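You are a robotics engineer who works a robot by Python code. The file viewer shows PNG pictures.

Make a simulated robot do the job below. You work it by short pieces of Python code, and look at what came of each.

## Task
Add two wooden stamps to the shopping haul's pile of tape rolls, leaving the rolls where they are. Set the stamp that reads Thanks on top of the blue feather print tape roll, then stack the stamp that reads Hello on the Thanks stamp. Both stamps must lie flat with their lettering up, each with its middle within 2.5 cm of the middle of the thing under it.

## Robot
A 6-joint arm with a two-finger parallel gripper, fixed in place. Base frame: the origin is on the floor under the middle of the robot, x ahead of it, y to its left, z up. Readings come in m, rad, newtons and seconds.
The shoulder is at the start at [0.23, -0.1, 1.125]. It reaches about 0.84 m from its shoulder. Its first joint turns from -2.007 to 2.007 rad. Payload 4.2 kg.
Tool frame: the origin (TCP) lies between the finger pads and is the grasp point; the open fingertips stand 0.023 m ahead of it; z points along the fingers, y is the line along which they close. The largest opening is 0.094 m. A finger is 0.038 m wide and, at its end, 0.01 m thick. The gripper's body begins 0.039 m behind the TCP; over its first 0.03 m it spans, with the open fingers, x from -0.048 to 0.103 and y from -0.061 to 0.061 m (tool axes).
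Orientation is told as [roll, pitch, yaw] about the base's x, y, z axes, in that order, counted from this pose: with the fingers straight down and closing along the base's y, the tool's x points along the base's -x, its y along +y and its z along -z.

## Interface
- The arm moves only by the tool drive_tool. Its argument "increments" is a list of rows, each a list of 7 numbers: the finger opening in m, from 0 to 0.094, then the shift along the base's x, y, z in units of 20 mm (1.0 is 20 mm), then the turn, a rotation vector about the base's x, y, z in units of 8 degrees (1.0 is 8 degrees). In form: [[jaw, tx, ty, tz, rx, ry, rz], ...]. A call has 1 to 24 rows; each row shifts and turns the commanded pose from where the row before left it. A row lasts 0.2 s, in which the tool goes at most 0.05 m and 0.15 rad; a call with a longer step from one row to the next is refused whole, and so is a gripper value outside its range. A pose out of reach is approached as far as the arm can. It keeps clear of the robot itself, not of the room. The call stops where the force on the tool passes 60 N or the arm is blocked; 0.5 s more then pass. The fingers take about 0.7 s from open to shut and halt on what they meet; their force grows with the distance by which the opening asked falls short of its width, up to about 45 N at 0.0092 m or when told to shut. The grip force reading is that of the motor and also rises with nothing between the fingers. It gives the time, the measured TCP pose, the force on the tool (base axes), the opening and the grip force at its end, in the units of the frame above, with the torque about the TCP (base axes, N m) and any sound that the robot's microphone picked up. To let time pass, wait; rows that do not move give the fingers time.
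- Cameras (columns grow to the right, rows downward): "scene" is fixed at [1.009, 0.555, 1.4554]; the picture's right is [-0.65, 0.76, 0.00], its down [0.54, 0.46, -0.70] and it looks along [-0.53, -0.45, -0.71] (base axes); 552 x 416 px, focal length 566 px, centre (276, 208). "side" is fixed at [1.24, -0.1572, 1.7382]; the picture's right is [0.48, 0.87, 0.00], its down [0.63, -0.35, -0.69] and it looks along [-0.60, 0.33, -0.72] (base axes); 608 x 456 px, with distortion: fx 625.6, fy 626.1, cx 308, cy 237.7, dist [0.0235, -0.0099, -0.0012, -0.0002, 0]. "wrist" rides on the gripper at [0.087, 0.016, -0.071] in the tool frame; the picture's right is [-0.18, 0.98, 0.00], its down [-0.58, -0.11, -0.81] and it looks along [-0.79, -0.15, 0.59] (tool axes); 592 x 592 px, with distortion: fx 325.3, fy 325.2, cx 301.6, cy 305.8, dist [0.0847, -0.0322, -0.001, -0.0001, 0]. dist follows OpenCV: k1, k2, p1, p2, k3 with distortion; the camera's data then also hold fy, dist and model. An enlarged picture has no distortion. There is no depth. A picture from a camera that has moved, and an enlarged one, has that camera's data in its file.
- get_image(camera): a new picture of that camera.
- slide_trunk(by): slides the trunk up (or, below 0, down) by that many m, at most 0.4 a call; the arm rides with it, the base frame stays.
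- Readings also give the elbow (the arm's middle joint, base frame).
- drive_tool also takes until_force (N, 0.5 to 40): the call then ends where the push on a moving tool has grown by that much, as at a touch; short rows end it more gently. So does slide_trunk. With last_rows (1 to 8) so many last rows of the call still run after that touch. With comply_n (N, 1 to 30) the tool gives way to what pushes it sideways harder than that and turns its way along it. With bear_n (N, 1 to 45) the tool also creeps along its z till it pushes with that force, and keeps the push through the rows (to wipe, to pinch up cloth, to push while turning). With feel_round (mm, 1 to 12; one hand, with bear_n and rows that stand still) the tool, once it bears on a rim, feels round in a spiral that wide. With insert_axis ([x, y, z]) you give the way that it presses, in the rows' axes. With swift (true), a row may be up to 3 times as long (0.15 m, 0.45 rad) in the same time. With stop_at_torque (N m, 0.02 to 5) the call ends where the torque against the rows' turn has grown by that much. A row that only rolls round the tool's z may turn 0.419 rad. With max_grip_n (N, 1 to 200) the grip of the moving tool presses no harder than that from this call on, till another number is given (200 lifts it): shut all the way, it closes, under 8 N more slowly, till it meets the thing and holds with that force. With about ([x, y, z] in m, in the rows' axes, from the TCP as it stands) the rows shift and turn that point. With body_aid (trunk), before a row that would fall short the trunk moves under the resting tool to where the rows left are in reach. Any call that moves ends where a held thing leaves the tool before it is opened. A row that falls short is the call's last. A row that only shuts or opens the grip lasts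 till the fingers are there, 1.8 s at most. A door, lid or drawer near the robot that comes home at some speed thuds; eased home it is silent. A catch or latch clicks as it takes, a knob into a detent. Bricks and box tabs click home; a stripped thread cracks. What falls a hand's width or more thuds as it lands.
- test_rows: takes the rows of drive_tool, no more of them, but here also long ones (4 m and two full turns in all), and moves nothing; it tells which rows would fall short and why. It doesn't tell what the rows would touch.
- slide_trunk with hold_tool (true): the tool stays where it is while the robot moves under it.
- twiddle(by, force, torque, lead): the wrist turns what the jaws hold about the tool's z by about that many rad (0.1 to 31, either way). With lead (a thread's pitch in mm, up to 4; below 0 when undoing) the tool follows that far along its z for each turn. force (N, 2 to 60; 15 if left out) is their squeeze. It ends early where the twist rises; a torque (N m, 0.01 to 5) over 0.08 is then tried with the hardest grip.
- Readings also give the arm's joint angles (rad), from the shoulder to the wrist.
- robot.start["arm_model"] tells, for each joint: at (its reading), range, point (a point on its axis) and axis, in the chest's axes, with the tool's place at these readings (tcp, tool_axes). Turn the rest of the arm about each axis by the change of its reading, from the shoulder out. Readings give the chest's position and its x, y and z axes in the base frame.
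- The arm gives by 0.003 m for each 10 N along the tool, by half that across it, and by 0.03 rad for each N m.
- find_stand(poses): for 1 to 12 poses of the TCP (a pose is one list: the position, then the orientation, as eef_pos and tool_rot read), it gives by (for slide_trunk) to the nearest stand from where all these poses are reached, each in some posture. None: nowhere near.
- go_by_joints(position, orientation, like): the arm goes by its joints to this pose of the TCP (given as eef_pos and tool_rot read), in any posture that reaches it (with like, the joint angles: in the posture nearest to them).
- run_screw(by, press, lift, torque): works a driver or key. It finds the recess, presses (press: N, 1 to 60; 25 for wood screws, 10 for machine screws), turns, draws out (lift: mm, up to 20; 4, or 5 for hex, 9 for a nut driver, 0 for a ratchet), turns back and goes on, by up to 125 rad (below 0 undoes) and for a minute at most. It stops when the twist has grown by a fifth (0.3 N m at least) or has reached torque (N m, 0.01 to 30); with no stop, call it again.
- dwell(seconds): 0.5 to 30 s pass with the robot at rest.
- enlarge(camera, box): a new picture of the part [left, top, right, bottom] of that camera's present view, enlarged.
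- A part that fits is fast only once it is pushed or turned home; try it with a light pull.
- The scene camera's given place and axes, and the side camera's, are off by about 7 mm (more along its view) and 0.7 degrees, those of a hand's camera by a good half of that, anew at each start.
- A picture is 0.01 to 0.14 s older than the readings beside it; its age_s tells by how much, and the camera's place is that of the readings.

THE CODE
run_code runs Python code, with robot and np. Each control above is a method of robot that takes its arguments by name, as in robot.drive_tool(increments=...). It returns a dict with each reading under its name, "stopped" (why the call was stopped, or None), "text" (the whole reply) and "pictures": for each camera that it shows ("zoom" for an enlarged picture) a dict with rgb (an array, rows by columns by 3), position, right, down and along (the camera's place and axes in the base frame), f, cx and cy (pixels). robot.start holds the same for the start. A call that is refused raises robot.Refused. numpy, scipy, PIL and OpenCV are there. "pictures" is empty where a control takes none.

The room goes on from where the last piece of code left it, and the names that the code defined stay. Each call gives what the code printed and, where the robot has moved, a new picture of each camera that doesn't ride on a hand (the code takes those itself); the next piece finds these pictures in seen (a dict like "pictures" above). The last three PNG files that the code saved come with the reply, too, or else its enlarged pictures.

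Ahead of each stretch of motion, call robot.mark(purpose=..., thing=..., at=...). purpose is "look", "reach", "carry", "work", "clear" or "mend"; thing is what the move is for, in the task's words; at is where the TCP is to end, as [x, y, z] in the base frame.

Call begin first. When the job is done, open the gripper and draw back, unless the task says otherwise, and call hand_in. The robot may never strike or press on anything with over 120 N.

Request:
begin()

```text
The code runs in /workdir/runs/start0.
time_s: 0.0
eef_pos: [0.6004, -0.061, 1.0092]
tool_rot: [0.001, 0.001, 0.001]
force: [0.7, 0.3, -0.5]
moment: [-0.02, 0.01, 0.01]
width: 0.0936
grasp_force: 0.0
joint angles: [-0.106, 0.422, 0.0, 2.159, 0.0, 0.56, 0.106]
elbow: [0.4057, -0.0806, 1.4277]
trunk travel left (down, up): [-0.72, 0.27]
chest position: [0.2304, 0.0, 1.1255]
chest axes: [[1.0, 0.0004, -0.0001], [-0.0004, 1.0, 0.0001], [0.0001, -0.0001, 1.0]]
at 0 s; pictures: scene, side
```

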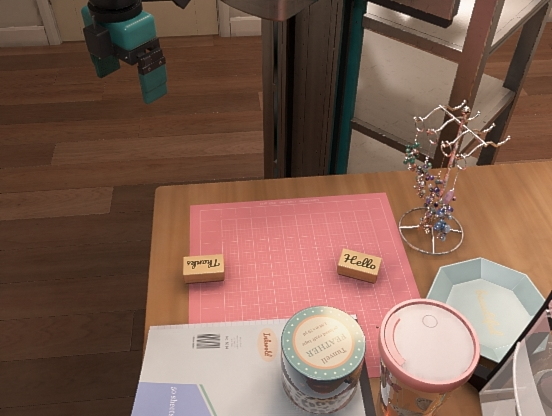

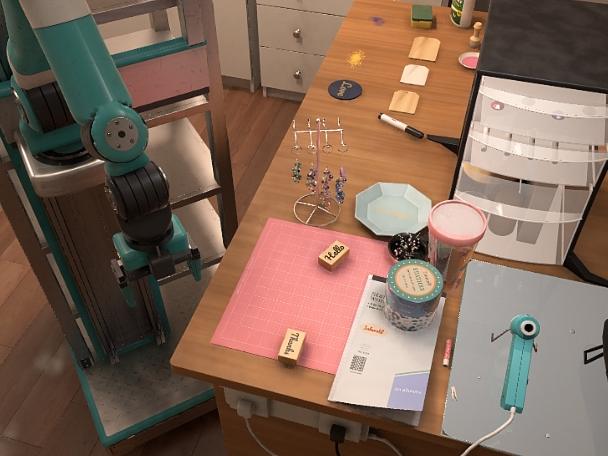

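```python
from PIL import Image
print(robot.start.keys())
for k,v in robot.start['pictures'].items():
    print(k,{a:(b if a!='rgb' else b.shape) for a,b in v.items()})
print(robot.start['arm_model'])
Z={}
def zoom(cam,box,name):
    r=robot.enlarge(camera=cam,box=box)
    p=r['pictures']['zoom']; Z[name]=p
    Image.fromarray(p['rgb']).save(name+'.png')
    print(name,{a:(b if a!='rgb' else b.shape) for a,b in p.items()})
    return p
zoom('scene',[170,235,240,305],'sc_th')
zoom('scene',[325,230,395,300],'sc_he')
zoom('scene',[262,296,382,416],'sc_roll')
```

```text
dict_keys(['stopped', 'text', 'time_s', 'eef_pos', 'tool_rot', 'force', 'moment', 'width', 'grasp_force', 'joint angles', 'elbow', 'trunk travel left (down, up)', 'chest position', 'chest axes', 'pictures', 'arm_model'])
scene {'position': array([1.009 , 0.555 , 1.4554]), 'right': array([-0.647 ,  0.7625,  0.    ]), 'down': array([ 0.5436,  0.4613, -0.7012]), 'along': array([-0.5346, -0.4537, -0.713 ]), 'f': 565.8, 'cx': 276.0, 'cy': 208.0, 'age_s': 0.087, 'rgb': (416, 552, 3)}
wrist {'position': array([ 0.5139, -0.0446,  1.079 ]), 'right': array([0.1848, 0.9828, 0.0016]), 'down': array([ 0.5822, -0.1108,  0.8055]), 'along': array([ 0.7917, -0.1479, -0.5927]), 'f': 325.3, 'cx': 301.6, 'cy': 305.8, 'fy': 325.2, 'dist': array([ 0.0847, -0.0322, -0.001 , -0.0001,  0.    ]), 'model': 'radial', 'age_s': 0.049, 'rgb': (592, 592, 3)}
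side {'position': array([ 1.24  , -0.1572,  1.7382]), 'right': array([0.4842, 0.8749, 0.    ]), 'down': array([ 0.6329, -0.3503, -0.6904]), 'along': array([-0.6041,  0.3343, -0.7234]), 'f': 625.6, 'cx': 308.0, 'cy': 237.7, 'fy': 626.1, 'dist': array([ 0.0235, -0.0099, -0.0012, -0.0002,  0.    ]), 'model': 'radial', 'age_s': 0.107, 'rgb': (456, 608, 3)}
{'at': [-0.10699, 0.4222, 0.0, 2.15932, 0.0, 0.56008, 0.10647], 'range': [[-1.95477, 1.95477], [-0.31416, 2.70526], [0.0, 0.0], [0.03491, 2.56563], [-1.46608, 1.46608], [-2.00713, 2.00713], [-3.00197, 3.00197]], 'point': [[-0.0001, -0.0999, -0.0999], [-0.0001, -0.0999, 0.0001], [0.0427, -0.0953, 0.0958], [0.1755, -0.0811, 0.3042], [0.33, -0.0645, 0.1253], [0.3702, -0.0602, 0.0608], [0.3702, -0.0602, -0.0092]], 'axis': [[0.0001, -0.0001, -1.0], [-0.1067, 0.9943, -0.0001], [0.0, 0.0, 0.0], [-0.1067, 0.9943, -0.0001], [-0.8423, -0.0904, -0.5313], [-0.1067, 0.9943, 0.0], [0.0001, 0.0, -1.0]], 'slides': [False, False, False, False, False, False, False], 'tcp': [0.3702, -0.0602, -0.1162], 'tool_axes': [[-1.0, -0.0004, -0.0001], [-0.0004, 1.0, 0.0], [0.0001, 0.0, -1.0]]}
sc_th {'position': array([1.009 , 0.555 , 1.4554]), 'right': array([-0.647 ,  0.7625,  0.    ]), 'down': array([ 0.5436,  0.4613, -0.7012]), 'along': array([-0.5346, -0.4537, -0.713 ]), 'f': 3362.6, 'cx': 697.9, 'cy': -160.5, 'age_s': 0.087, 'rgb': (416, 552, 3)}
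sc_he {'position': array([1.009 , 0.555 , 1.4554]), 'right': array([-0.647 ,  0.7625,  0.    ]), 'down': array([ 0.5436,  0.4613, -0.7012]), 'along': array([-0.5346, -0.4537, -0.713 ]), 'f': 3362.6, 'cx': -223.2, 'cy': -130.7, 'age_s': 0.087, 'rgb': (416, 552, 3)}
sc_roll {'position': array([1.009 , 0.555 , 1.4554]), 'right': array([-0.647 ,  0.7625,  0.    ]), 'down': array([ 0.5436,  0.4613, -0.7012]), 'along': array([-0.5346, -0.4537, -0.713 ]), 'f': 1961.5, 'cx': 116.5, 'cy': -305.1, 'age_s': 0.087, 'rgb': (416, 552, 3)}
at 0 s; pictures: sc_th.png, sc_he.png, sc_roll.png
```

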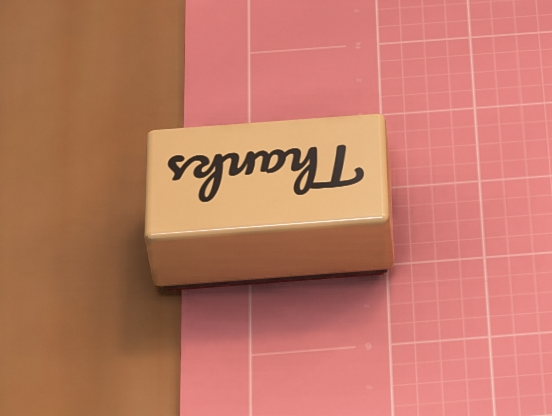

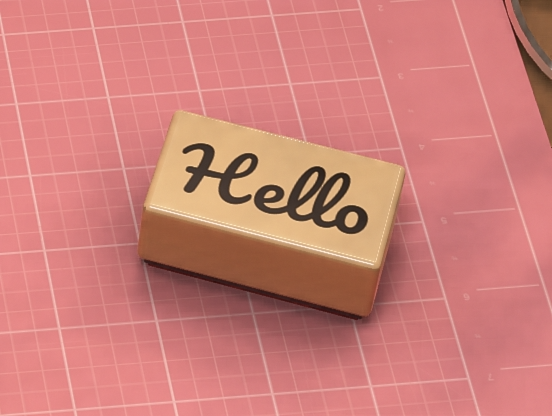

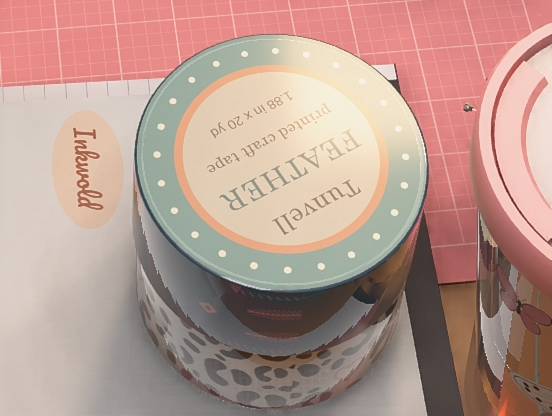

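```python
zoom('side',[255,310,331,386],'si_th')
zoom('side',[296,218,372,294],'si_he')
zoom('side',[364,245,464,345],'si_roll')
```

```text
si_th {'position': array([ 1.24  , -0.1572,  1.7382]), 'right': array([0.4842, 0.8749, 0.    ]), 'down': array([ 0.6329, -0.3503, -0.6904]), 'along': array([-0.6041,  0.3343, -0.7234]), 'f': 3746.4, 'cx': 393.5, 'cy': -432.5, 'age_s': 0.107, 'rgb': (454, 608, 3)}
si_he {'position': array([ 1.24  , -0.1572,  1.7382]), 'right': array([0.4842, 0.8749, 0.    ]), 'down': array([ 0.6329, -0.3503, -0.6904]), 'along': array([-0.6041,  0.3343, -0.7234]), 'f': 3742.3, 'cx': 148.5, 'cy': 117.6, 'age_s': 0.107, 'rgb': (454, 608, 3)}
si_roll {'position': array([ 1.24  , -0.1572,  1.7382]), 'right': array([0.4842, 0.8749, 0.    ]), 'down': array([ 0.6329, -0.3503, -0.6904]), 'along': array([-0.6041,  0.3343, -0.7234]), 'f': 2845.8, 'cx': -177.8, 'cy': -33.5, 'age_s': 0.107, 'rgb': (454, 608, 3)}
at 0 s; pictures: si_th.png, si_he.png, si_roll.png
```

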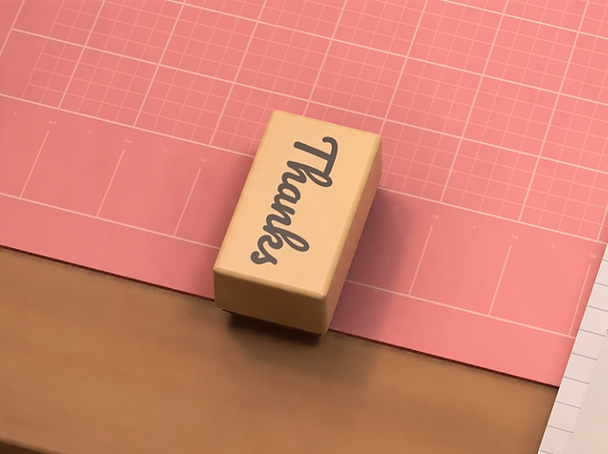

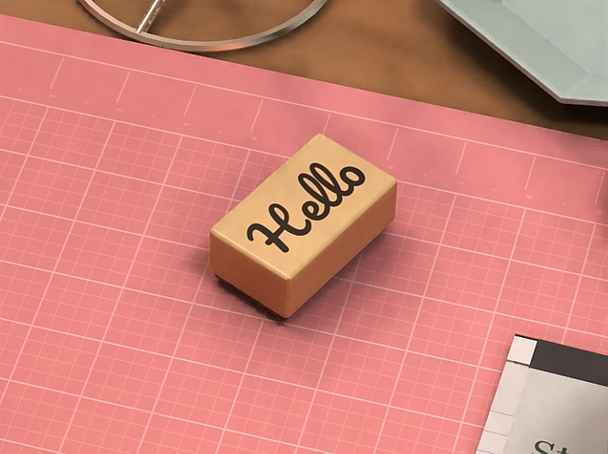

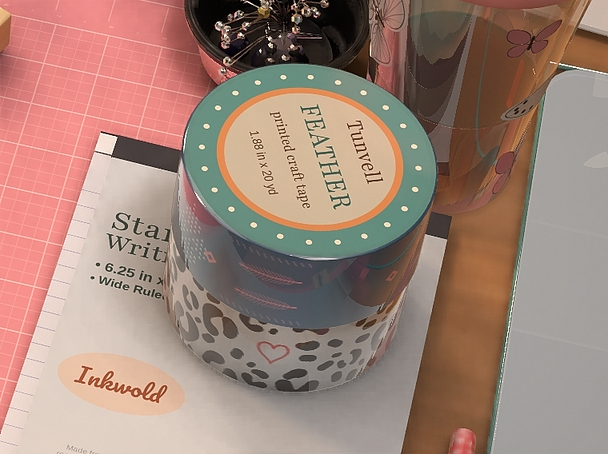

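```python
r=robot.get_image(camera='wrist'); W0=r['pictures']['wrist']
Image.fromarray(W0['rgb']).save('w0.png')
zoom('side',[260,110,540,430],'si_all')
```

```text
si_all {'position': array([ 1.24  , -0.1572,  1.7382]), 'right': array([0.4842, 0.8749, 0.    ]), 'down': array([ 0.6329, -0.3503, -0.6904]), 'along': array([-0.6041,  0.3343, -0.7234]), 'f': 890.4, 'cx': 173.4, 'cy': 181.1, 'age_s': 0.107, 'rgb': (454, 608, 3)}
at 0 s; pictures: w0.png, si_all.png
```

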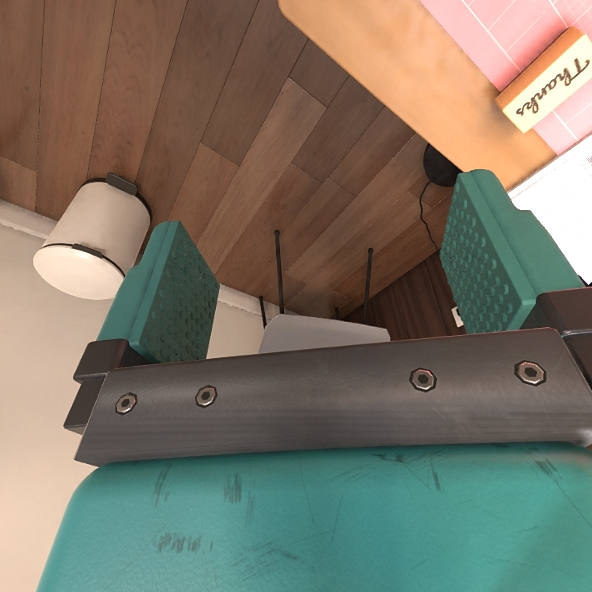

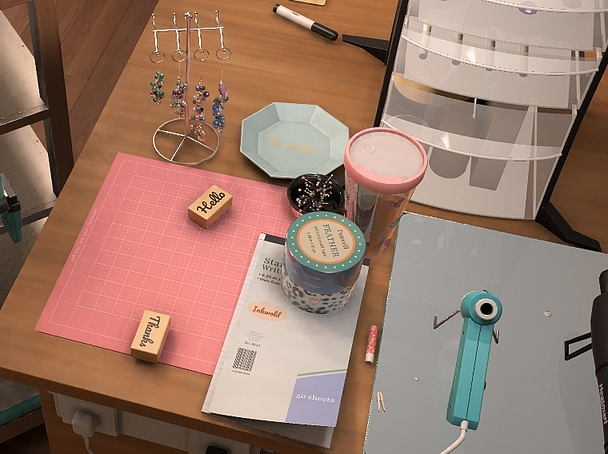

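```python
import cv2
def ray(p,uv):
    u,v=uv
    if 'dist' in p:
        K=np.array([[p['f'],0,p['cx']],[0,p.get('fy',p['f']),p['cy']],[0,0,1]])
        x,y=cv2.undistortPoints(np.array([[[u,v]]],float),K,np.array(p['dist']))[0,0]
    else:
        x=(u-p['cx'])/p['f']; y=(v-p['cy'])/p.get('fy',p['f'])
    d=p['along']+x*p['right']+y*p['down']
    return np.array(p['position']),d/np.linalg.norm(d)
def tri(*obs):
    A=np.zeros((3,3));b=np.zeros(3);R=[ray(p,uv) for p,uv in obs]
    for o,d in R:
        M=np.eye(3)-np.outer(d,d);A+=M;b+=M@o
    X=np.linalg.solve(A,b)
    return X,[np.linalg.norm(np.cross(X-o,d)) for o,d in R]
def onz(p,uv,z):
    o,d=ray(p,uv);return o+d*(z-o[2])/d[2]
def proj(p,X):
    d=np.array(X)-p['position'];x=d@p['right']/(d@p['along']);y=d@p['down']/(d@p['along'])
    if 'dist' in p:
        k1,k2,p1,p2,k3=p['dist'];r2=x*x+y*y;c=1+k1*r2+k2*r2*r2
        x,y=x*c+2*p1*x*y+p2*(r2+2*x*x),y*c+p1*(r2+2*y*y)+2*p2*x*y
    return np.array([p['cx']+p['f']*x,p['cy']+p.get('fy',p['f'])*y])
np.set_printoptions(precision=4,suppress=True)
# Thanks top corners: T-top, T-bottom, s-bottom, s-top
th_sc=[(389,219),(384,113),(147,130),(145,237)]
th_si=[(381,135),(274,109),(213,270),(326,298)]
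he_sc=[(176,110),(145,207),(379,268),(405,166)]
he_si=[(209,231),(288,280),(398,180),(321,133)]
for nm,a,b,pa,pb in (('th',th_sc,th_si,'sc_th','si_th'),('he',he_sc,he_si,'sc_he','si_he')):
    P=[]
    for u,v in zip(a,b):
        X,e=tri((Z[pa],u),(Z[pb],v));P.append(X);print(nm,X,np.round(e,4))
    P=np.array(P);print('c',P.mean(0),[np.linalg.norm(P[i]-P[(i+1)%4]) for i in range(4)])
print(tri((Z['sc_roll'],(281,159)),(Z['si_roll'],(309,159))))
print('mat corners')
S=robot.start['pictures']
print(tri((S['scene'],(190,205)),(S['side'],(210.5,342))))
print(tri((S['scene'],(386,192)),(S['side'],(268.5,217.5))))
print('cup',tri((S['scene'],(429,340)),(S['side'],(457,220))))
for X in [tri((Z['sc_th'],u),(Z['si_th'],v))[0] for u,v in zip(th_sc,th_si)]: print(proj(W0,X))
zoom('wrist',[472,20,592,140],'w_th')
zoom('scene',[70,0,190,120],'sc_g')
zoom('side',[100,210,220,330],'si_g')
```

```text
th [0.6609 0.1601 0.7936] [0.0021 0.0021]
th [0.6374 0.1358 0.7945] [0.0023 0.0023]
th [0.6799 0.0934 0.7942] [0.0026 0.0026]
th [0.704  0.1181 0.7939] [0.0023 0.0023]
c [0.6705 0.1268 0.7941] [np.float64(0.0338605092018839), np.float64(0.060099178456086505), np.float64(0.03454801318390722), np.float64(0.06021626771666832)]
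he [0.5126 0.2696 0.7969] [0.0019 0.0019]
he [0.5437 0.2821 0.7964] [0.0016 0.0016]
he [0.5229 0.3377 0.7971] [0.0013 0.0013]
he [0.4922 0.3253 0.7984] [0.0013 0.0013]
c [0.5178 0.3037 0.7972] [np.float64(0.03352210769934423), np.float64(0.0593677199459638), np.float64(0.033108073368510085), np.float64(0.05936837949376722)]
(array([0.6976, 0.3656, 0.8631]), [np.float64(0.0011070596823775038), np.float64(0.0011070596823775875)])
mat corners
(array([0.5832, 0.0035, 0.7735]), [np.float64(0.0031228383301535965), np.float64(0.0031228383301537435)])
(array([0.3421, 0.2414, 0.7742]), [np.float64(0.0020204573711762827), np.float64(0.0020204573711762397)])
cup (array([0.6631, 0.472 , 0.9359]), [np.float64(0.000488534383495315), np.float64(0.0004885343834952729)])
[608.4872  80.6239]
[587.95    51.2012]
[502.3521 126.3983]
[524.9004 148.4586]
w_th {'position': array([ 0.5139, -0.0446,  1.079 ]), 'right': array([0.1848, 0.9828, 0.0016]), 'down': array([ 0.5822, -0.1108,  0.8055]), 'along': array([ 0.7917, -0.1479, -0.5927]), 'f': 1687.6, 'cx': -839.9, 'cy': 1407.5, 'age_s': 0.049, 'rgb': (592, 592, 3)}
sc_g {'position': array([1.009 , 0.555 , 1.4554]), 'right': array([-0.647 ,  0.7625,  0.    ]), 'down': array([ 0.5436,  0.4613, -0.7012]), 'along': array([-0.5346, -0.4537, -0.713 ]), 'f': 1961.5, 'cx': 782.1, 'cy': 721.1, 'age_s': 0.087, 'rgb': (416, 552, 3)}
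si_g {'position': array([ 1.24  , -0.1572,  1.7382]), 'right': array([0.4842, 0.8749, 0.    ]), 'down': array([ 0.6329, -0.3503, -0.6904]), 'along': array([-0.6041,  0.3343, -0.7234]), 'f': 2370.8, 'cx': 863.7, 'cy': 104.8, 'age_s': 0.107, 'rgb': (454, 608, 3)}
at 0 s; pictures: w_th.png, sc_g.png, si_g.png
```

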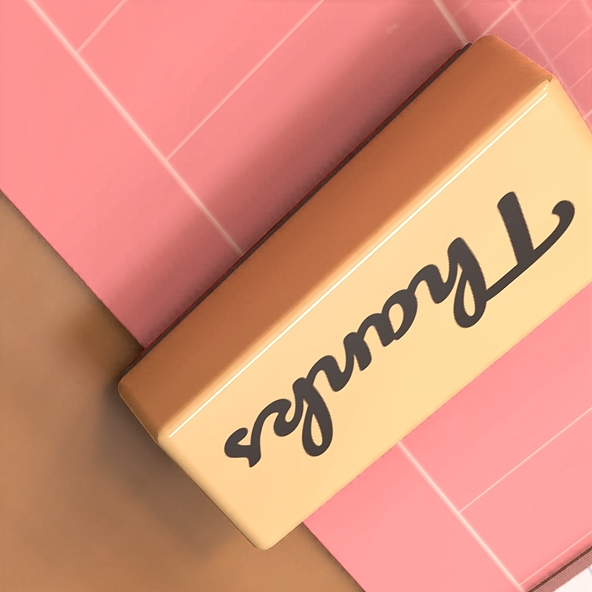

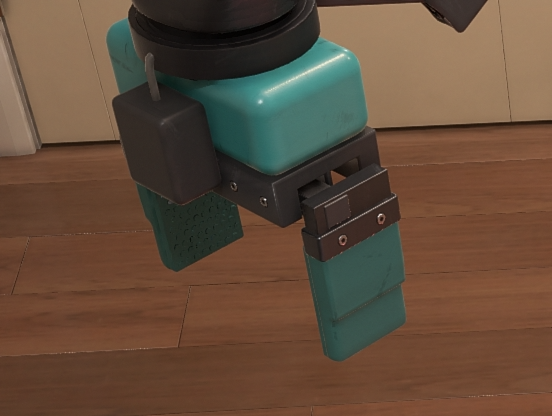

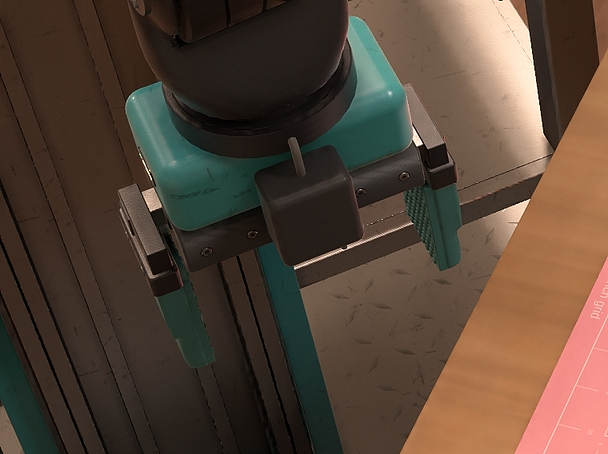

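```python
from PIL import ImageDraw
tcp=np.array(robot.start['eef_pos'])
for nm in ('sc_g','si_g'):
    im=Image.fromarray(Z[nm]['rgb']).resize((Z[nm]['rgb'].shape[1]*2,Z[nm]['rgb'].shape[0]*2),Image.LANCZOS);d=ImageDraw.Draw(im)
    for sy in (1,-1):
        pts=[]
        for dx,dy in ((.019,.0468),(.019,.0568),(-.019,.0568),(-.019,.0468)):
            uv=proj(Z[nm],tcp+[dx,sy*dy,-.023]);pts.append(tuple(uv*2));print(nm,sy,dx,dy,uv)
        d.polygon(pts,outline='yellow')
    im.save(nm+'_o.png')
im=Image.fromarray(W0['rgb']).resize((1184,1184),Image.LANCZOS);d=ImageDraw.Draw(im)
for sy in (1,-1):
    pts=[tuple(2*proj(W0,tcp+[dx,sy*dy,-.023])) for dx,dy in ((.019,.0468),(.019,.0568),(-.019,.0568),(-.019,.0468))]
    d.polygon(pts,outline='yellow')
im.save('w0_o.png')
for i,uv in ((1,(553,81)),(2,(157,438)),(3,(261,553))):
    print(tri((Z['w_th'],uv),(Z['sc_th'],th_sc[i])),tri((Z['w_th'],uv),(Z['si_th'],th_si[i])),tri((Z['w_th'],uv),(Z['sc_th'],th_sc[i]),(Z['si_th'],th_si[i])))
```

```text
sc_g 1 0.019 0.0468 [336.5901 365.1807]
sc_g 1 0.019 0.0568 [352.8295 374.5132]
sc_g 1 -0.019 0.0568 [422.5442 333.5292]
sc_g 1 -0.019 0.0468 [406.3213 324.654 ]
sc_g -1 0.019 0.0468 [193.059  282.6961]
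sc_g -1 0.019 0.0568 [178.5744 274.372 ]
sc_g -1 -0.019 0.0568 [248.2278 238.1633]
sc_g -1 -0.019 0.0468 [262.7376 246.1014]
si_g 1 0.019 0.0468 [433.5797 291.947 ]
si_g 1 0.019 0.0568 [456.4445 282.7407]
si_g 1 -0.019 0.0568 [421.9302 221.2073]
si_g 1 -0.019 0.0468 [399.4791 229.9922]
si_g -1 0.019 0.0468 [211.6409 381.3082]
si_g -1 0.019 0.0568 [187.0485 391.2101]
si_g -1 -0.019 0.0568 [157.6371 324.6226]
si_g -1 -0.019 0.0468 [181.7431 315.1901]
(array([0.6327, 0.133 , 0.7859]), [np.float64(0.0030277804433076305), np.float64(0.0030277804433078547)]) (array([0.6302, 0.1369, 0.7861]), [np.float64(0.001748236183398569), np.float64(0.0017482361833986678)]) (array([0.6325, 0.1348, 0.7879]), [np.float64(0.0027369342098673326), np.float64(0.004357615252869818), np.float64(0.003375970827221339)])
(array([0.6752, 0.0912, 0.785 ]), [np.float64(0.004280181255966093), np.float64(0.004280181255966318)]) (array([0.6718, 0.0949, 0.7851]), [np.float64(0.0010194575572403176), np.float64(0.0010194575572402885)]) (array([0.6747, 0.0926, 0.787 ]), [np.float64(0.0036174848233974134), np.float64(0.005532471028746948), np.float64(0.0030194696221381226)])
(array([0.6993, 0.1152, 0.7839]), [np.float64(0.0038319295456487484), np.float64(0.0038319295456488104)]) (array([0.6963, 0.1195, 0.7838]), [np.float64(0.0016491967455560866), np.float64(0.0016491967455560849)]) (array([0.6989, 0.1171, 0.786 ]), [np.float64(0.0034206230748882894), np.float64(0.0051757813113737375), np.float64(0.0034840685403881204)])
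at 0 s; pictures: sc_g_o.png, si_g_o.png, w0_o.png
```

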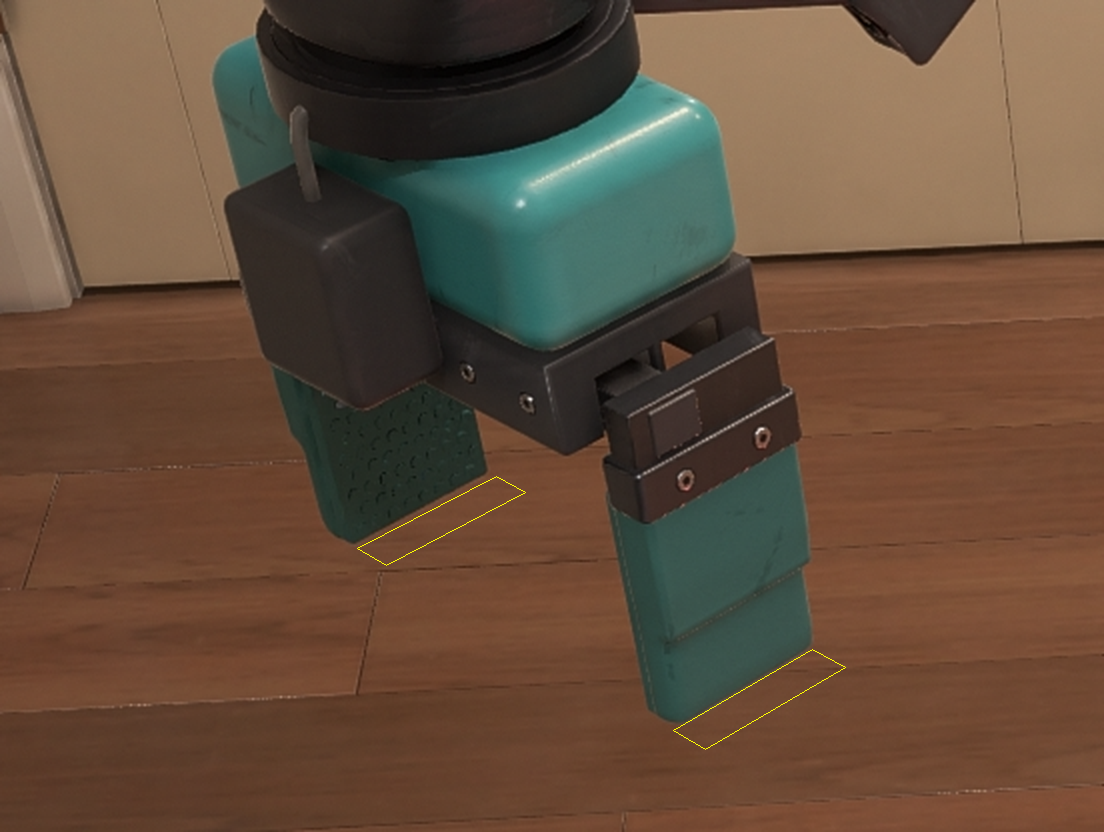

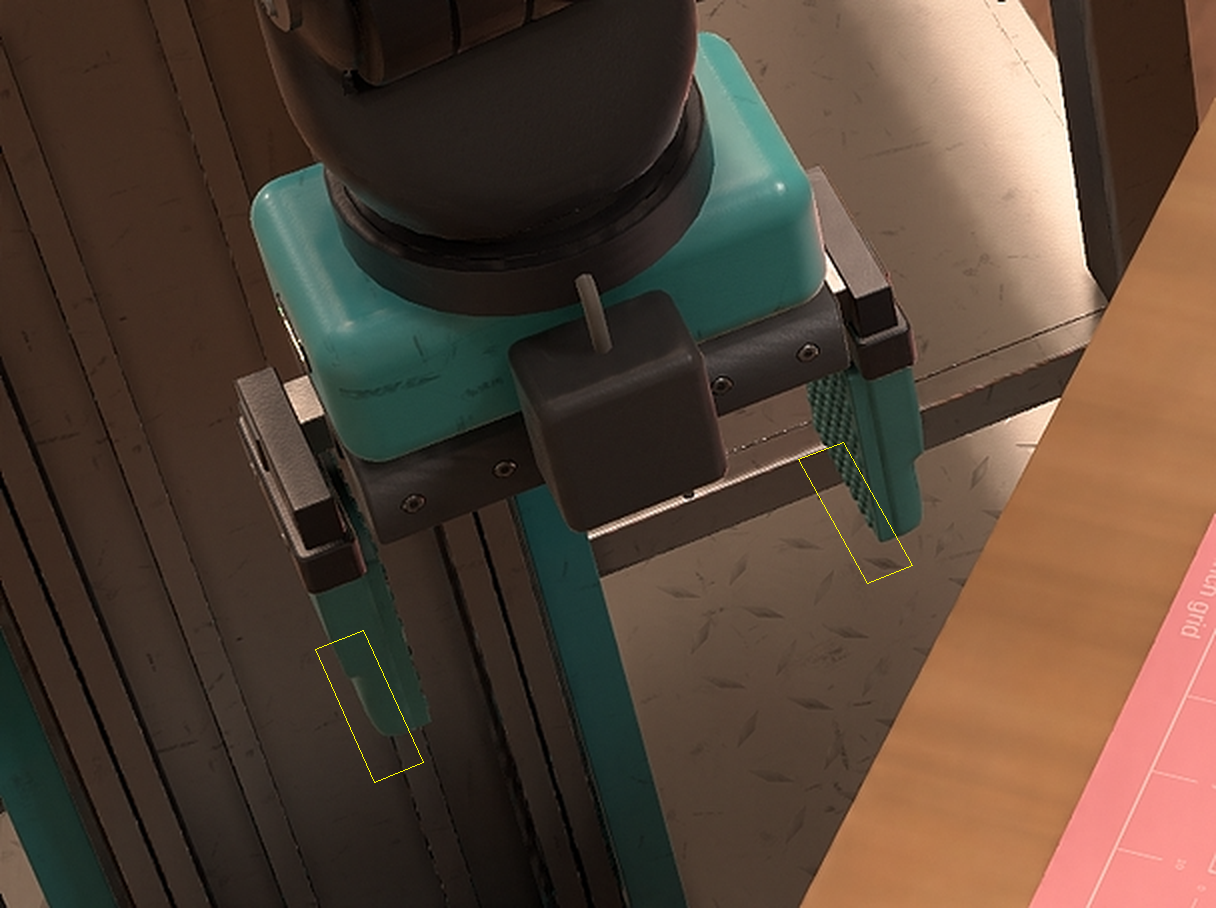

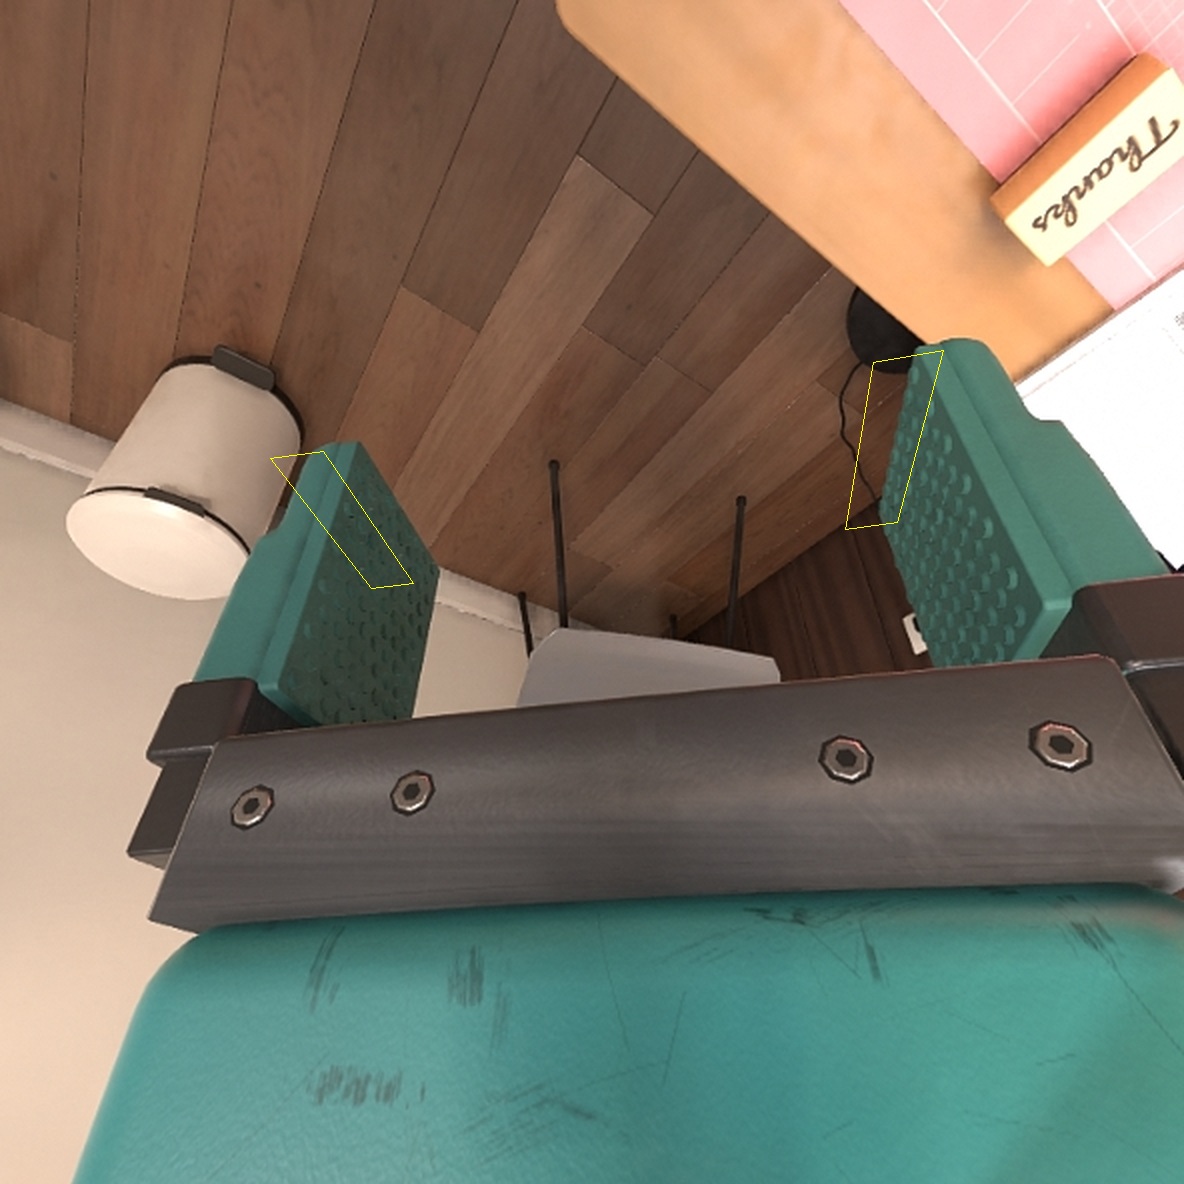

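```python
zoom('wrist',[90,200,270,420],'w_fl')
zoom('wrist',[380,160,590,400],'w_fr')
zoom('scene',[180,170,420,350],'sc_mat')
```

```text
w_fl {'position': array([ 0.5139, -0.0446,  1.079 ]), 'right': array([0.1848, 0.9828, 0.0016]), 'down': array([ 0.5822, -0.1108,  0.8055]), 'along': array([ 0.7917, -0.1479, -0.5927]), 'f': 883.7, 'cx': 617.6, 'cy': 284.6, 'age_s': 0.049, 'rgb': (592, 592, 3)}
w_fr {'position': array([ 0.5139, -0.0446,  1.079 ]), 'right': array([0.1848, 0.9828, 0.0016]), 'down': array([ 0.5822, -0.1108,  0.8055]), 'along': array([ 0.7917, -0.1479, -0.5927]), 'f': 815.3, 'cx': -143.6, 'cy': 358.1, 'age_s': 0.049, 'rgb': (592, 592, 3)}
sc_mat {'position': array([1.009 , 0.555 , 1.4554]), 'right': array([-0.647 ,  0.7625,  0.    ]), 'down': array([ 0.5436,  0.4613, -0.7012]), 'along': array([-0.5346, -0.4537, -0.713 ]), 'f': 1301.4, 'cx': 220.8, 'cy': 88.4, 'age_s': 0.087, 'rgb': (416, 552, 3)}
at 0 s; pictures: w_fl.png, w_fr.png, sc_mat.png
```

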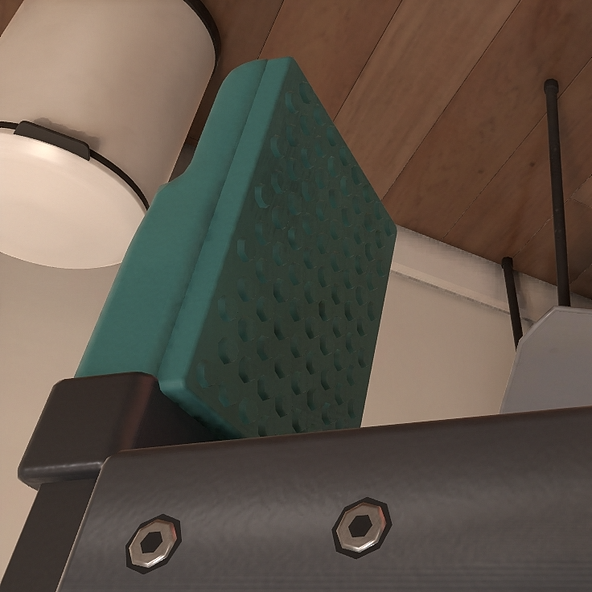

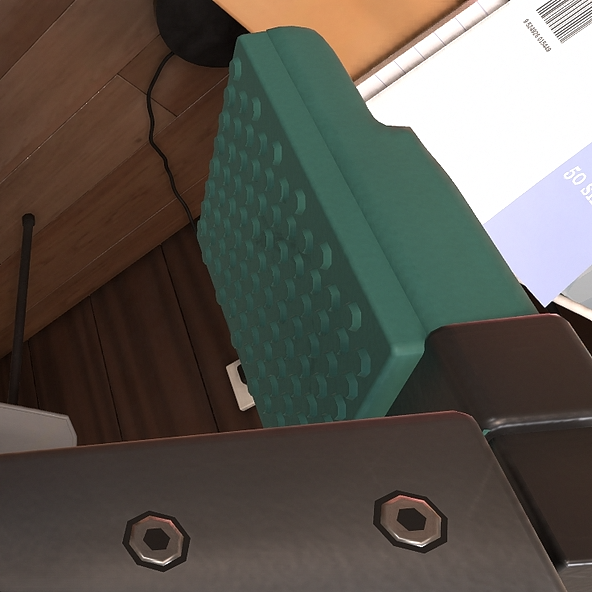

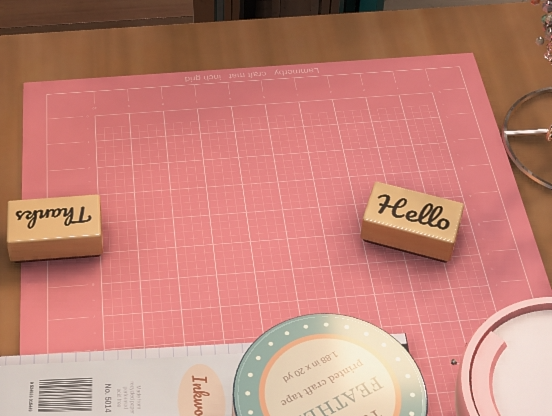

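```python
zoom('side',[200,205,400,380],'si_mat')
zoom('scene',[370,240,552,416],'sc_cup')
zoom('side',[380,180,510,300],'si_cup')
```

```text
si_mat {'position': array([ 1.24  , -0.1572,  1.7382]), 'right': array([0.4842, 0.8749, 0.    ]), 'down': array([ 0.6329, -0.3503, -0.6904]), 'along': array([-0.6041,  0.3343, -0.7234]), 'f': 1625.8, 'cx': 324.6, 'cy': 84.9, 'age_s': 0.107, 'rgb': (454, 608, 3)}
sc_cup {'position': array([1.009 , 0.555 , 1.4554]), 'right': array([-0.647 ,  0.7625,  0.    ]), 'down': array([ 0.5436,  0.4613, -0.7012]), 'along': array([-0.5346, -0.4537, -0.713 ]), 'f': 1337.4, 'cx': -100.4, 'cy': -75.6, 'age_s': 0.087, 'rgb': (416, 552, 3)}
si_cup {'position': array([ 1.24  , -0.1572,  1.7382]), 'right': array([0.4842, 0.8749, 0.    ]), 'down': array([ 0.6329, -0.3503, -0.6904]), 'along': array([-0.6041,  0.3343, -0.7234]), 'f': 2370.8, 'cx': -214.5, 'cy': 218.2, 'age_s': 0.107, 'rgb': (454, 608, 3)}
at 0 s; pictures: si_mat.png, sc_cup.png, si_cup.png
```

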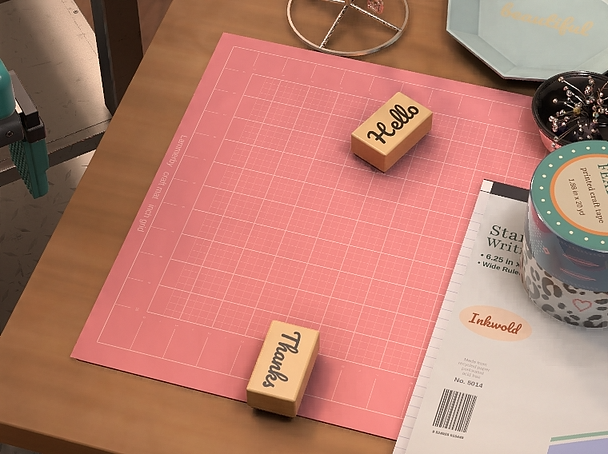

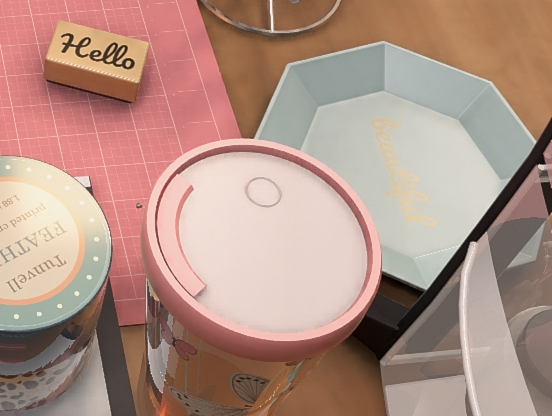

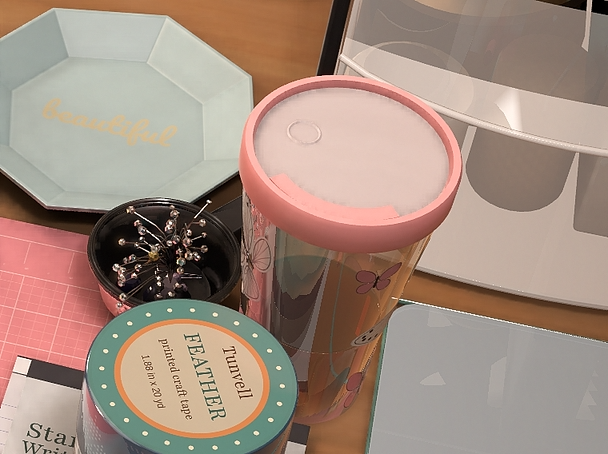

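```python
from scipy.spatial.transform import Rotation as Rot
from scipy.optimize import least_squares
R0=np.diag([-1.,1,-1])
def toolR(rpy): return Rot.from_euler('xyz',rpy).as_matrix()@R0
Rt0=toolR(robot.start['tool_rot'])
def corr(p,c):
    # correction in camera axes
    B=np.array([p['right'],p['down'],p['along']]).T
    q=dict(p);q['position']=np.array(p['position'])+B@c[:3]
    B2=B@Rot.from_rotvec(c[3:]).as_matrix()
    q['right'],q['down'],q['along']=B2.T
    return q
Z['w0']=W0
def camof(n): return {'sc':'sc','si':'si'}.get(n[:2],'w')
def box(c,z,L,Wd):
    u=np.array([np.cos(c[2]),np.sin(c[2]),0]);v=np.array([-u[1],u[0],0]);o=np.array([c[0],c[1],z])
    # u = reading direction; order: start-top, start-bottom, end-bottom, end-top
    return [o-u*L/2+v*Wd/2,o-u*L/2-v*Wd/2,o+u*L/2-v*Wd/2,o+u*L/2+v*Wd/2]
init=dict(sc=np.zeros(6),si=np.zeros(6),w=np.zeros(6),th=np.array([.67,.127,-.78]),he=np.array([.518,.304,1.93]),dim=np.array([.79,.06,.034]),
  roll=np.array([.6976,.3656,.863]),m=np.array([.583,.0035,.342,.241,.58,.02,.36,.24,.77]),cup=np.array([.65,.46,.93]),pad=np.array([.62,.36,.78]),
  scr=np.array([.025,.02,.04,-.045]),fing=np.array([.018,.0475,.0225]))
keys=list(init)
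def unpack(x):
    o={};i=0
    for k in keys: o[k]=x[i:i+len(init[k])];i+=len(init[k])
    return o
extra=[]
def obs(P):
    O=[]
    T=box(P['th'],*P['dim']);H=box(P['he'],*P['dim'])
    for i in range(4):
        O+=[('sc_th',T[i],th_sc[i],2),('si_th',T[i],th_si[i],2),('sc_he',H[i],he_sc[i],2),('si_he',H[i],he_si[i],2)]
    for i,uv in ((1,(553,81)),(2,(157,438)),(3,(261,553))): O.append(('w_th',T[i],uv,3))
    O+=[('sc_roll',P['roll'],(281,157),2),('si_roll',P['roll'],(309,158),2)]
    m=P['m']
    for j,(a,b) in enumerate((((24,82),(70,357)),((472,53),(223,32)),((47,95),(97,341)),((461,67),(232,47)))):
        X=np.array([m[2*j],m[2*j+1],m[8]]);O+=[('sc_mat',X,a,1),('si_mat',X,b,1)]
    O+=[('sc_cup',P['cup'],(263,192),1),('si_cup',P['cup'],(304,132),1.5)]
    O+=[('sc_roll',P['pad'],(395,64),2),('si_roll',P['pad'],(101,132),2)]
    tl=lambda v:tcp+Rt0@np.array(v)
    a,y1,y2,b=P['scr']
    for y,uv in zip((-y2,-y1,y1,y2),((251,806),(411,792),(846,759),(1060,746))): O.append(('w0',tl([a,y,b]),np.array(uv)/2,1))
    for y,uv in zip((-y2,-y1,y1,y2),((413,503),(505,468),(720,385),(808,352))): O.append(('si_g',tl([-a,y,b]),np.array(uv)/2,1.5))
    for y,uv in zip((y1,y2),((467,372),(528,403))): O.append(('sc_g',tl([-a,y,b]),np.array(uv)/2,1.5))
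    fx,fy,fz=P['fing']
    O+=[('w_fl',tl([fx,-fy,fz]),(292,56),4),('w_fl',tl([-fx,-fy,fz]),(398,228),4),('w_fr',tl([fx,fy,fz]),(238,35),4),('w_fr',tl([-fx,fy,fz]),(196,235),4)]
    O+=[('sc_g',tl([-fx,-fy,fz]),(177,272),3),('sc_g',tl([fx,-fy,fz]),(244,237),3),('si_g',tl([-fx,fy,fz]),(441,271),3),('si_g',tl([-fx,-fy,fz]),(215,361),3)]
    return O+[o for f in extra for o in f(P)]
def res(x,show=False):
    P=unpack(x);r=[]
    for n,X,uv,s in obs(P):
        e=(proj(corr(Z[n],P[camof(n)]),X)-uv);r+=list(e/s)
        if show and np.abs(e/s).max()>1.5: print(n,uv,e)
    for k,f in (('sc',1),('si',1),('w',.6)): r+=list(P[k]/(f*np.array([.005,.005,.008,.008,.008,.008])))
    r+=list((P['fing']-[.0185,.0472,.0228])/[.001,.0007,.0006])
    return np.array(r)
def solve():
    global P,sol
    sol=least_squares(res,np.concatenate([init[k] for k in keys]),x_scale='jac',loss='soft_l1',f_scale=2)
    P=unpack(sol.x);sd=unpack(np.sqrt(np.diag(np.linalg.inv(sol.jac.T@sol.jac))))
    res(sol.x,True);print('cost',sol.cost)
    for k in keys: print(k,P[k],'+-',sd[k])
solve()
```

```text
cost 10.70435077188028
sc [-0.002   0.0023  0.002  -0.0028  0.0072  0.0073] +- [0.0036 0.0031 0.0049 0.0034 0.0041 0.0031]
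si [-0.0016  0.0022 -0.0003 -0.0048 -0.001  -0.0046] +- [0.0033 0.0026 0.0055 0.0024 0.0033 0.0032]
w [-0.0066  0.0031 -0.0012 -0.0003  0.0016  0.0008] +- [0.0003 0.0007 0.0011 0.0038 0.0028 0.0023]
th [ 0.667   0.1252 -0.7844] +- [0.001  0.0012 0.0062]
he [0.511  0.3044 1.9387] +- [0.0016 0.0023 0.0079]
dim [0.7802 0.0606 0.0345] +- [0.0017 0.0004 0.0004]
roll [0.695  0.3659 0.8514] +- [0.0018 0.0025 0.0022]
m [ 0.5754 -0.0007  0.3319  0.242   0.573   0.0218  0.3505  0.2426  0.7542] +- [0.0013 0.001  0.0026 0.0023 0.0013 0.001  0.0026 0.0023 0.0021]
cup [0.638  0.4629 0.9229] +- [0.002  0.0031 0.002 ]
pad [0.5808 0.3476 0.7593] +- [0.002  0.0026 0.0025]
scr [ 0.0262  0.0215  0.0391 -0.0478] +- [0.0008 0.0002 0.0004 0.0009]
fing [0.0185 0.0475 0.0228] +- [0.0004 0.0004 0.0006]
at 0 s; pictures: none, as the robot has not moved
```

```python
zoom('scene',[380,90,530,260],'sc_st')
zoom('side',[270,105,370,235],'si_st')
C=lambda n:corr(Z[n],P[camof(n)])
for uv in [(142,235),(250,139),(381,262),(275,345),(165,170),(170,300)]: print(onz(C('sc_cup'),uv,0.927))
for uv in [(243,140),(345,75),(461,160),(360,226),(280,205)]: print(onz(C('si_cup'),uv,0.927))
```

```text
sc_st {'position': array([1.009 , 0.555 , 1.4554]), 'right': array([-0.647 ,  0.7625,  0.    ]), 'down': array([ 0.5436,  0.4613, -0.7012]), 'along': array([-0.5346, -0.4537, -0.713 ]), 'f': 1384.6, 'cx': -123.4, 'cy': 288.8, 'age_s': 0.087, 'rgb': (416, 552, 3)}
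si_st {'position': array([ 1.24  , -0.1572,  1.7382]), 'right': array([0.4842, 0.8749, 0.    ]), 'down': array([ 0.6329, -0.3503, -0.6904]), 'along': array([-0.6041,  0.3343, -0.7234]), 'f': 2192.4, 'cx': 262.0, 'cy': 463.7, 'age_s': 0.107, 'rgb': (454, 608, 3)}
[0.6957 0.433  0.927 ]
[0.6187 0.4443 0.927 ]
[0.6399 0.5214 0.927 ]
[0.7047 0.5046 0.927 ]
[0.6595 0.4226 0.927 ]
[0.7151 0.4596 0.927 ]
[0.631  0.4304 0.927 ]
[0.6179 0.5026 0.927 ]
[0.6924 0.5145 0.927 ]
[0.7039 0.4444 0.927 ]
[0.6749 0.4197 0.927 ]
at 0 s; pictures: sc_st.png, si_st.png
```

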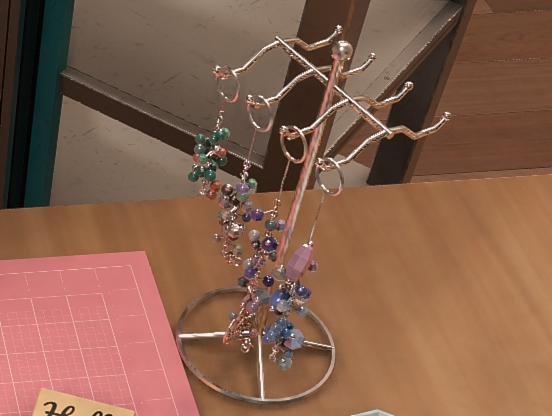

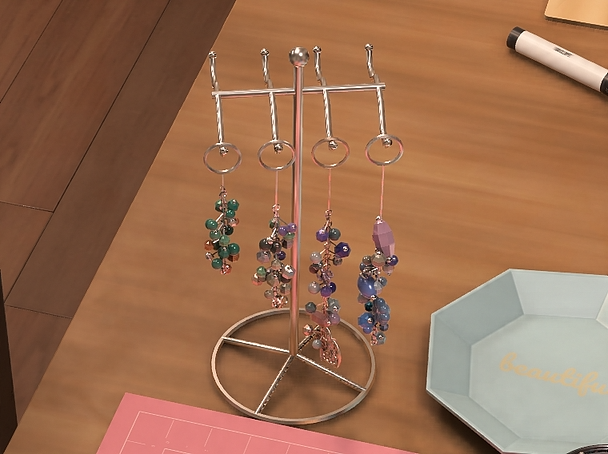

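```python
for nm,a,b in (('ball',(342,50),(299,57)),('h1',(218,70),(222,152)),('h2',(250,99),(277,149)),('h3',(285,130),(331,145)),('h4',(322,162),(386,142)),('b1',(338,30),(212,54)),('b4',(448,116),(368,47)),('green',(210,160),(223,232)),('blue',(285,340),(374,315)),('base',(259,338),(294,357))):
    print(nm,tri((C('sc_st'),a),(C('si_st'),b)))
print('pins',onz(C('si_cup'),(165,255),0.79))
for pose in ([.667,.125,.782,0,0,np.radians(-45)],[.695,.366,.88,0,0,np.radians(-45)],[.695,.366,.88,0,0,np.radians(18)],[.511,.304,.782,0,0,np.radians(-69)],[.511,.304,.782,0,0,np.radians(111)],[.695,.366,1.0,0,0,np.radians(111)],[.695,.366,.88,0,0,np.radians(111)],[.667,.125,.782,0,0,np.radians(135)]):
    print(pose,robot.find_stand(poses=[pose])['text'])
```

```text
ball (array([0.361 , 0.3487, 0.9964]), [np.float64(0.0002276723358888309), np.float64(0.0002276723358890749)])
h1 (array([0.3811, 0.2884, 0.9657]), [np.float64(0.00020555191007476842), np.float64(0.00020555191007477563)])
h2 (array([0.3941, 0.3164, 0.9662]), [np.float64(0.0001912096367884895), np.float64(0.0001912096367885067)])
h3 (array([0.4055, 0.3448, 0.9658]), [np.float64(8.755280970104546e-05), np.float64(8.755280970107895e-05)])
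h4 (array([0.4178, 0.3733, 0.966 ]), [np.float64(0.00013666710773309828), np.float64(0.00013666710773295354)])
b1 (array([0.3013, 0.3245, 0.9676]), [np.float64(0.0007086873084812073), np.float64(0.0007086873084810247)])
b4 (array([0.3372, 0.4093, 0.9668]), [np.float64(0.00016139296373238762), np.float64(0.00016139296373233499)])
green (array([0.373 , 0.2931, 0.8967]), [np.float64(0.001660777118002617), np.float64(0.001660777118002751)])
blue (array([0.4057, 0.3799, 0.8195]), [np.float64(0.001272857654720776), np.float64(0.0012728576547206911)])
base (array([0.3604, 0.3495, 0.7606]), [np.float64(0.00041865555003908344), np.float64(0.0004186555500389951)])
pins [0.5796 0.4402 0.79  ]
[0.667, 0.125, 0.782, 0, 0, np.float64(-0.7853981633974483)] by: 0.0
[0.695, 0.366, 0.88, 0, 0, np.float64(-0.7853981633974483)] by: None
[0.695, 0.366, 0.88, 0, 0, np.float64(0.3141592653589793)] by: None
[0.511, 0.304, 0.782, 0, 0, np.float64(-1.2042771838760873)] by: 0.0
[0.511, 0.304, 0.782, 0, 0, np.float64(1.9373154697137058)] by: 0.0
[0.695, 0.366, 1.0, 0, 0, np.float64(1.9373154697137058)] by: None
[0.695, 0.366, 0.88, 0, 0, np.float64(1.9373154697137058)] by: None
[0.667, 0.125, 0.782, 0, 0, np.float64(2.356194490192345)] by: 0.0
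at 0 s; pictures: scene, side
```

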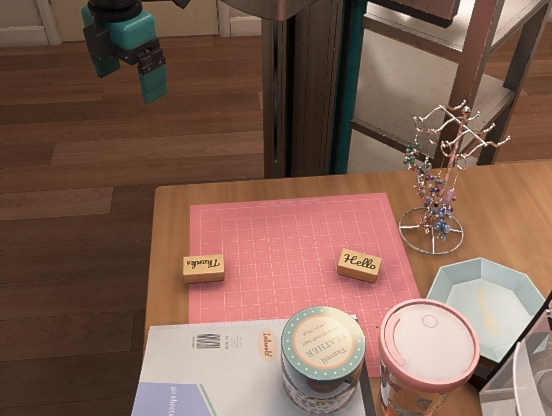

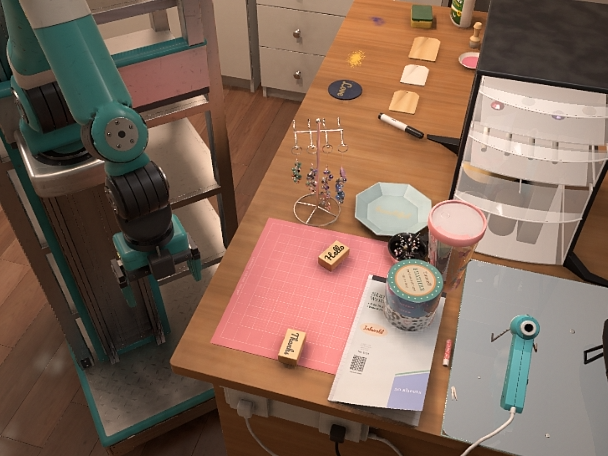

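```python
rad=np.radians
def ori(yaw,th): return toolR([0,-rad(th),rad(yaw)])
def longrows(p,R,wps):
    rows=[]
    for q,Rq,j in wps:
        q=np.array(q);rv=Rot.from_matrix(Rq@R.T).as_rotvec()
        rows.append([j,*((q-p)/.02),*(rv/rad(8))]);p,R=q,Rq
    return [[float(a) for a in r] for r in rows]
for th in (10,15,20):
    wps=[([.655,.137,.85],ori(-45,th),.07),([.664,.128,.785],ori(-45,th),.07),([.664,.135,.87],ori(-35,th),.07),([.68,.25,.93],ori(15,th),.07),([.693,.363,.92],ori(55,th),.07),([.693,.363,.88],ori(55,th),.07),([.68,.345,.95],ori(55,th),.07),([.56,.29,.93],ori(100,th),.07),([.517,.288,.85],ori(111,th),.07),([.512,.301,.785],ori(111,th),.07),([.53,.29,.90],ori(105,th),.07),([.693,.363,.95],ori(55,th),.07),([.693,.363,.905],ori(55,th),.07),([.66,.31,1.02],ori(55,th),.07)]
    print(th,robot.test_rows(increments=longrows(tcp,Rt0,wps))['text'])
```

```text
10 every row is in reach
15 every row is in reach
20 every row is in reach
at 0 s; pictures: scene, side
```

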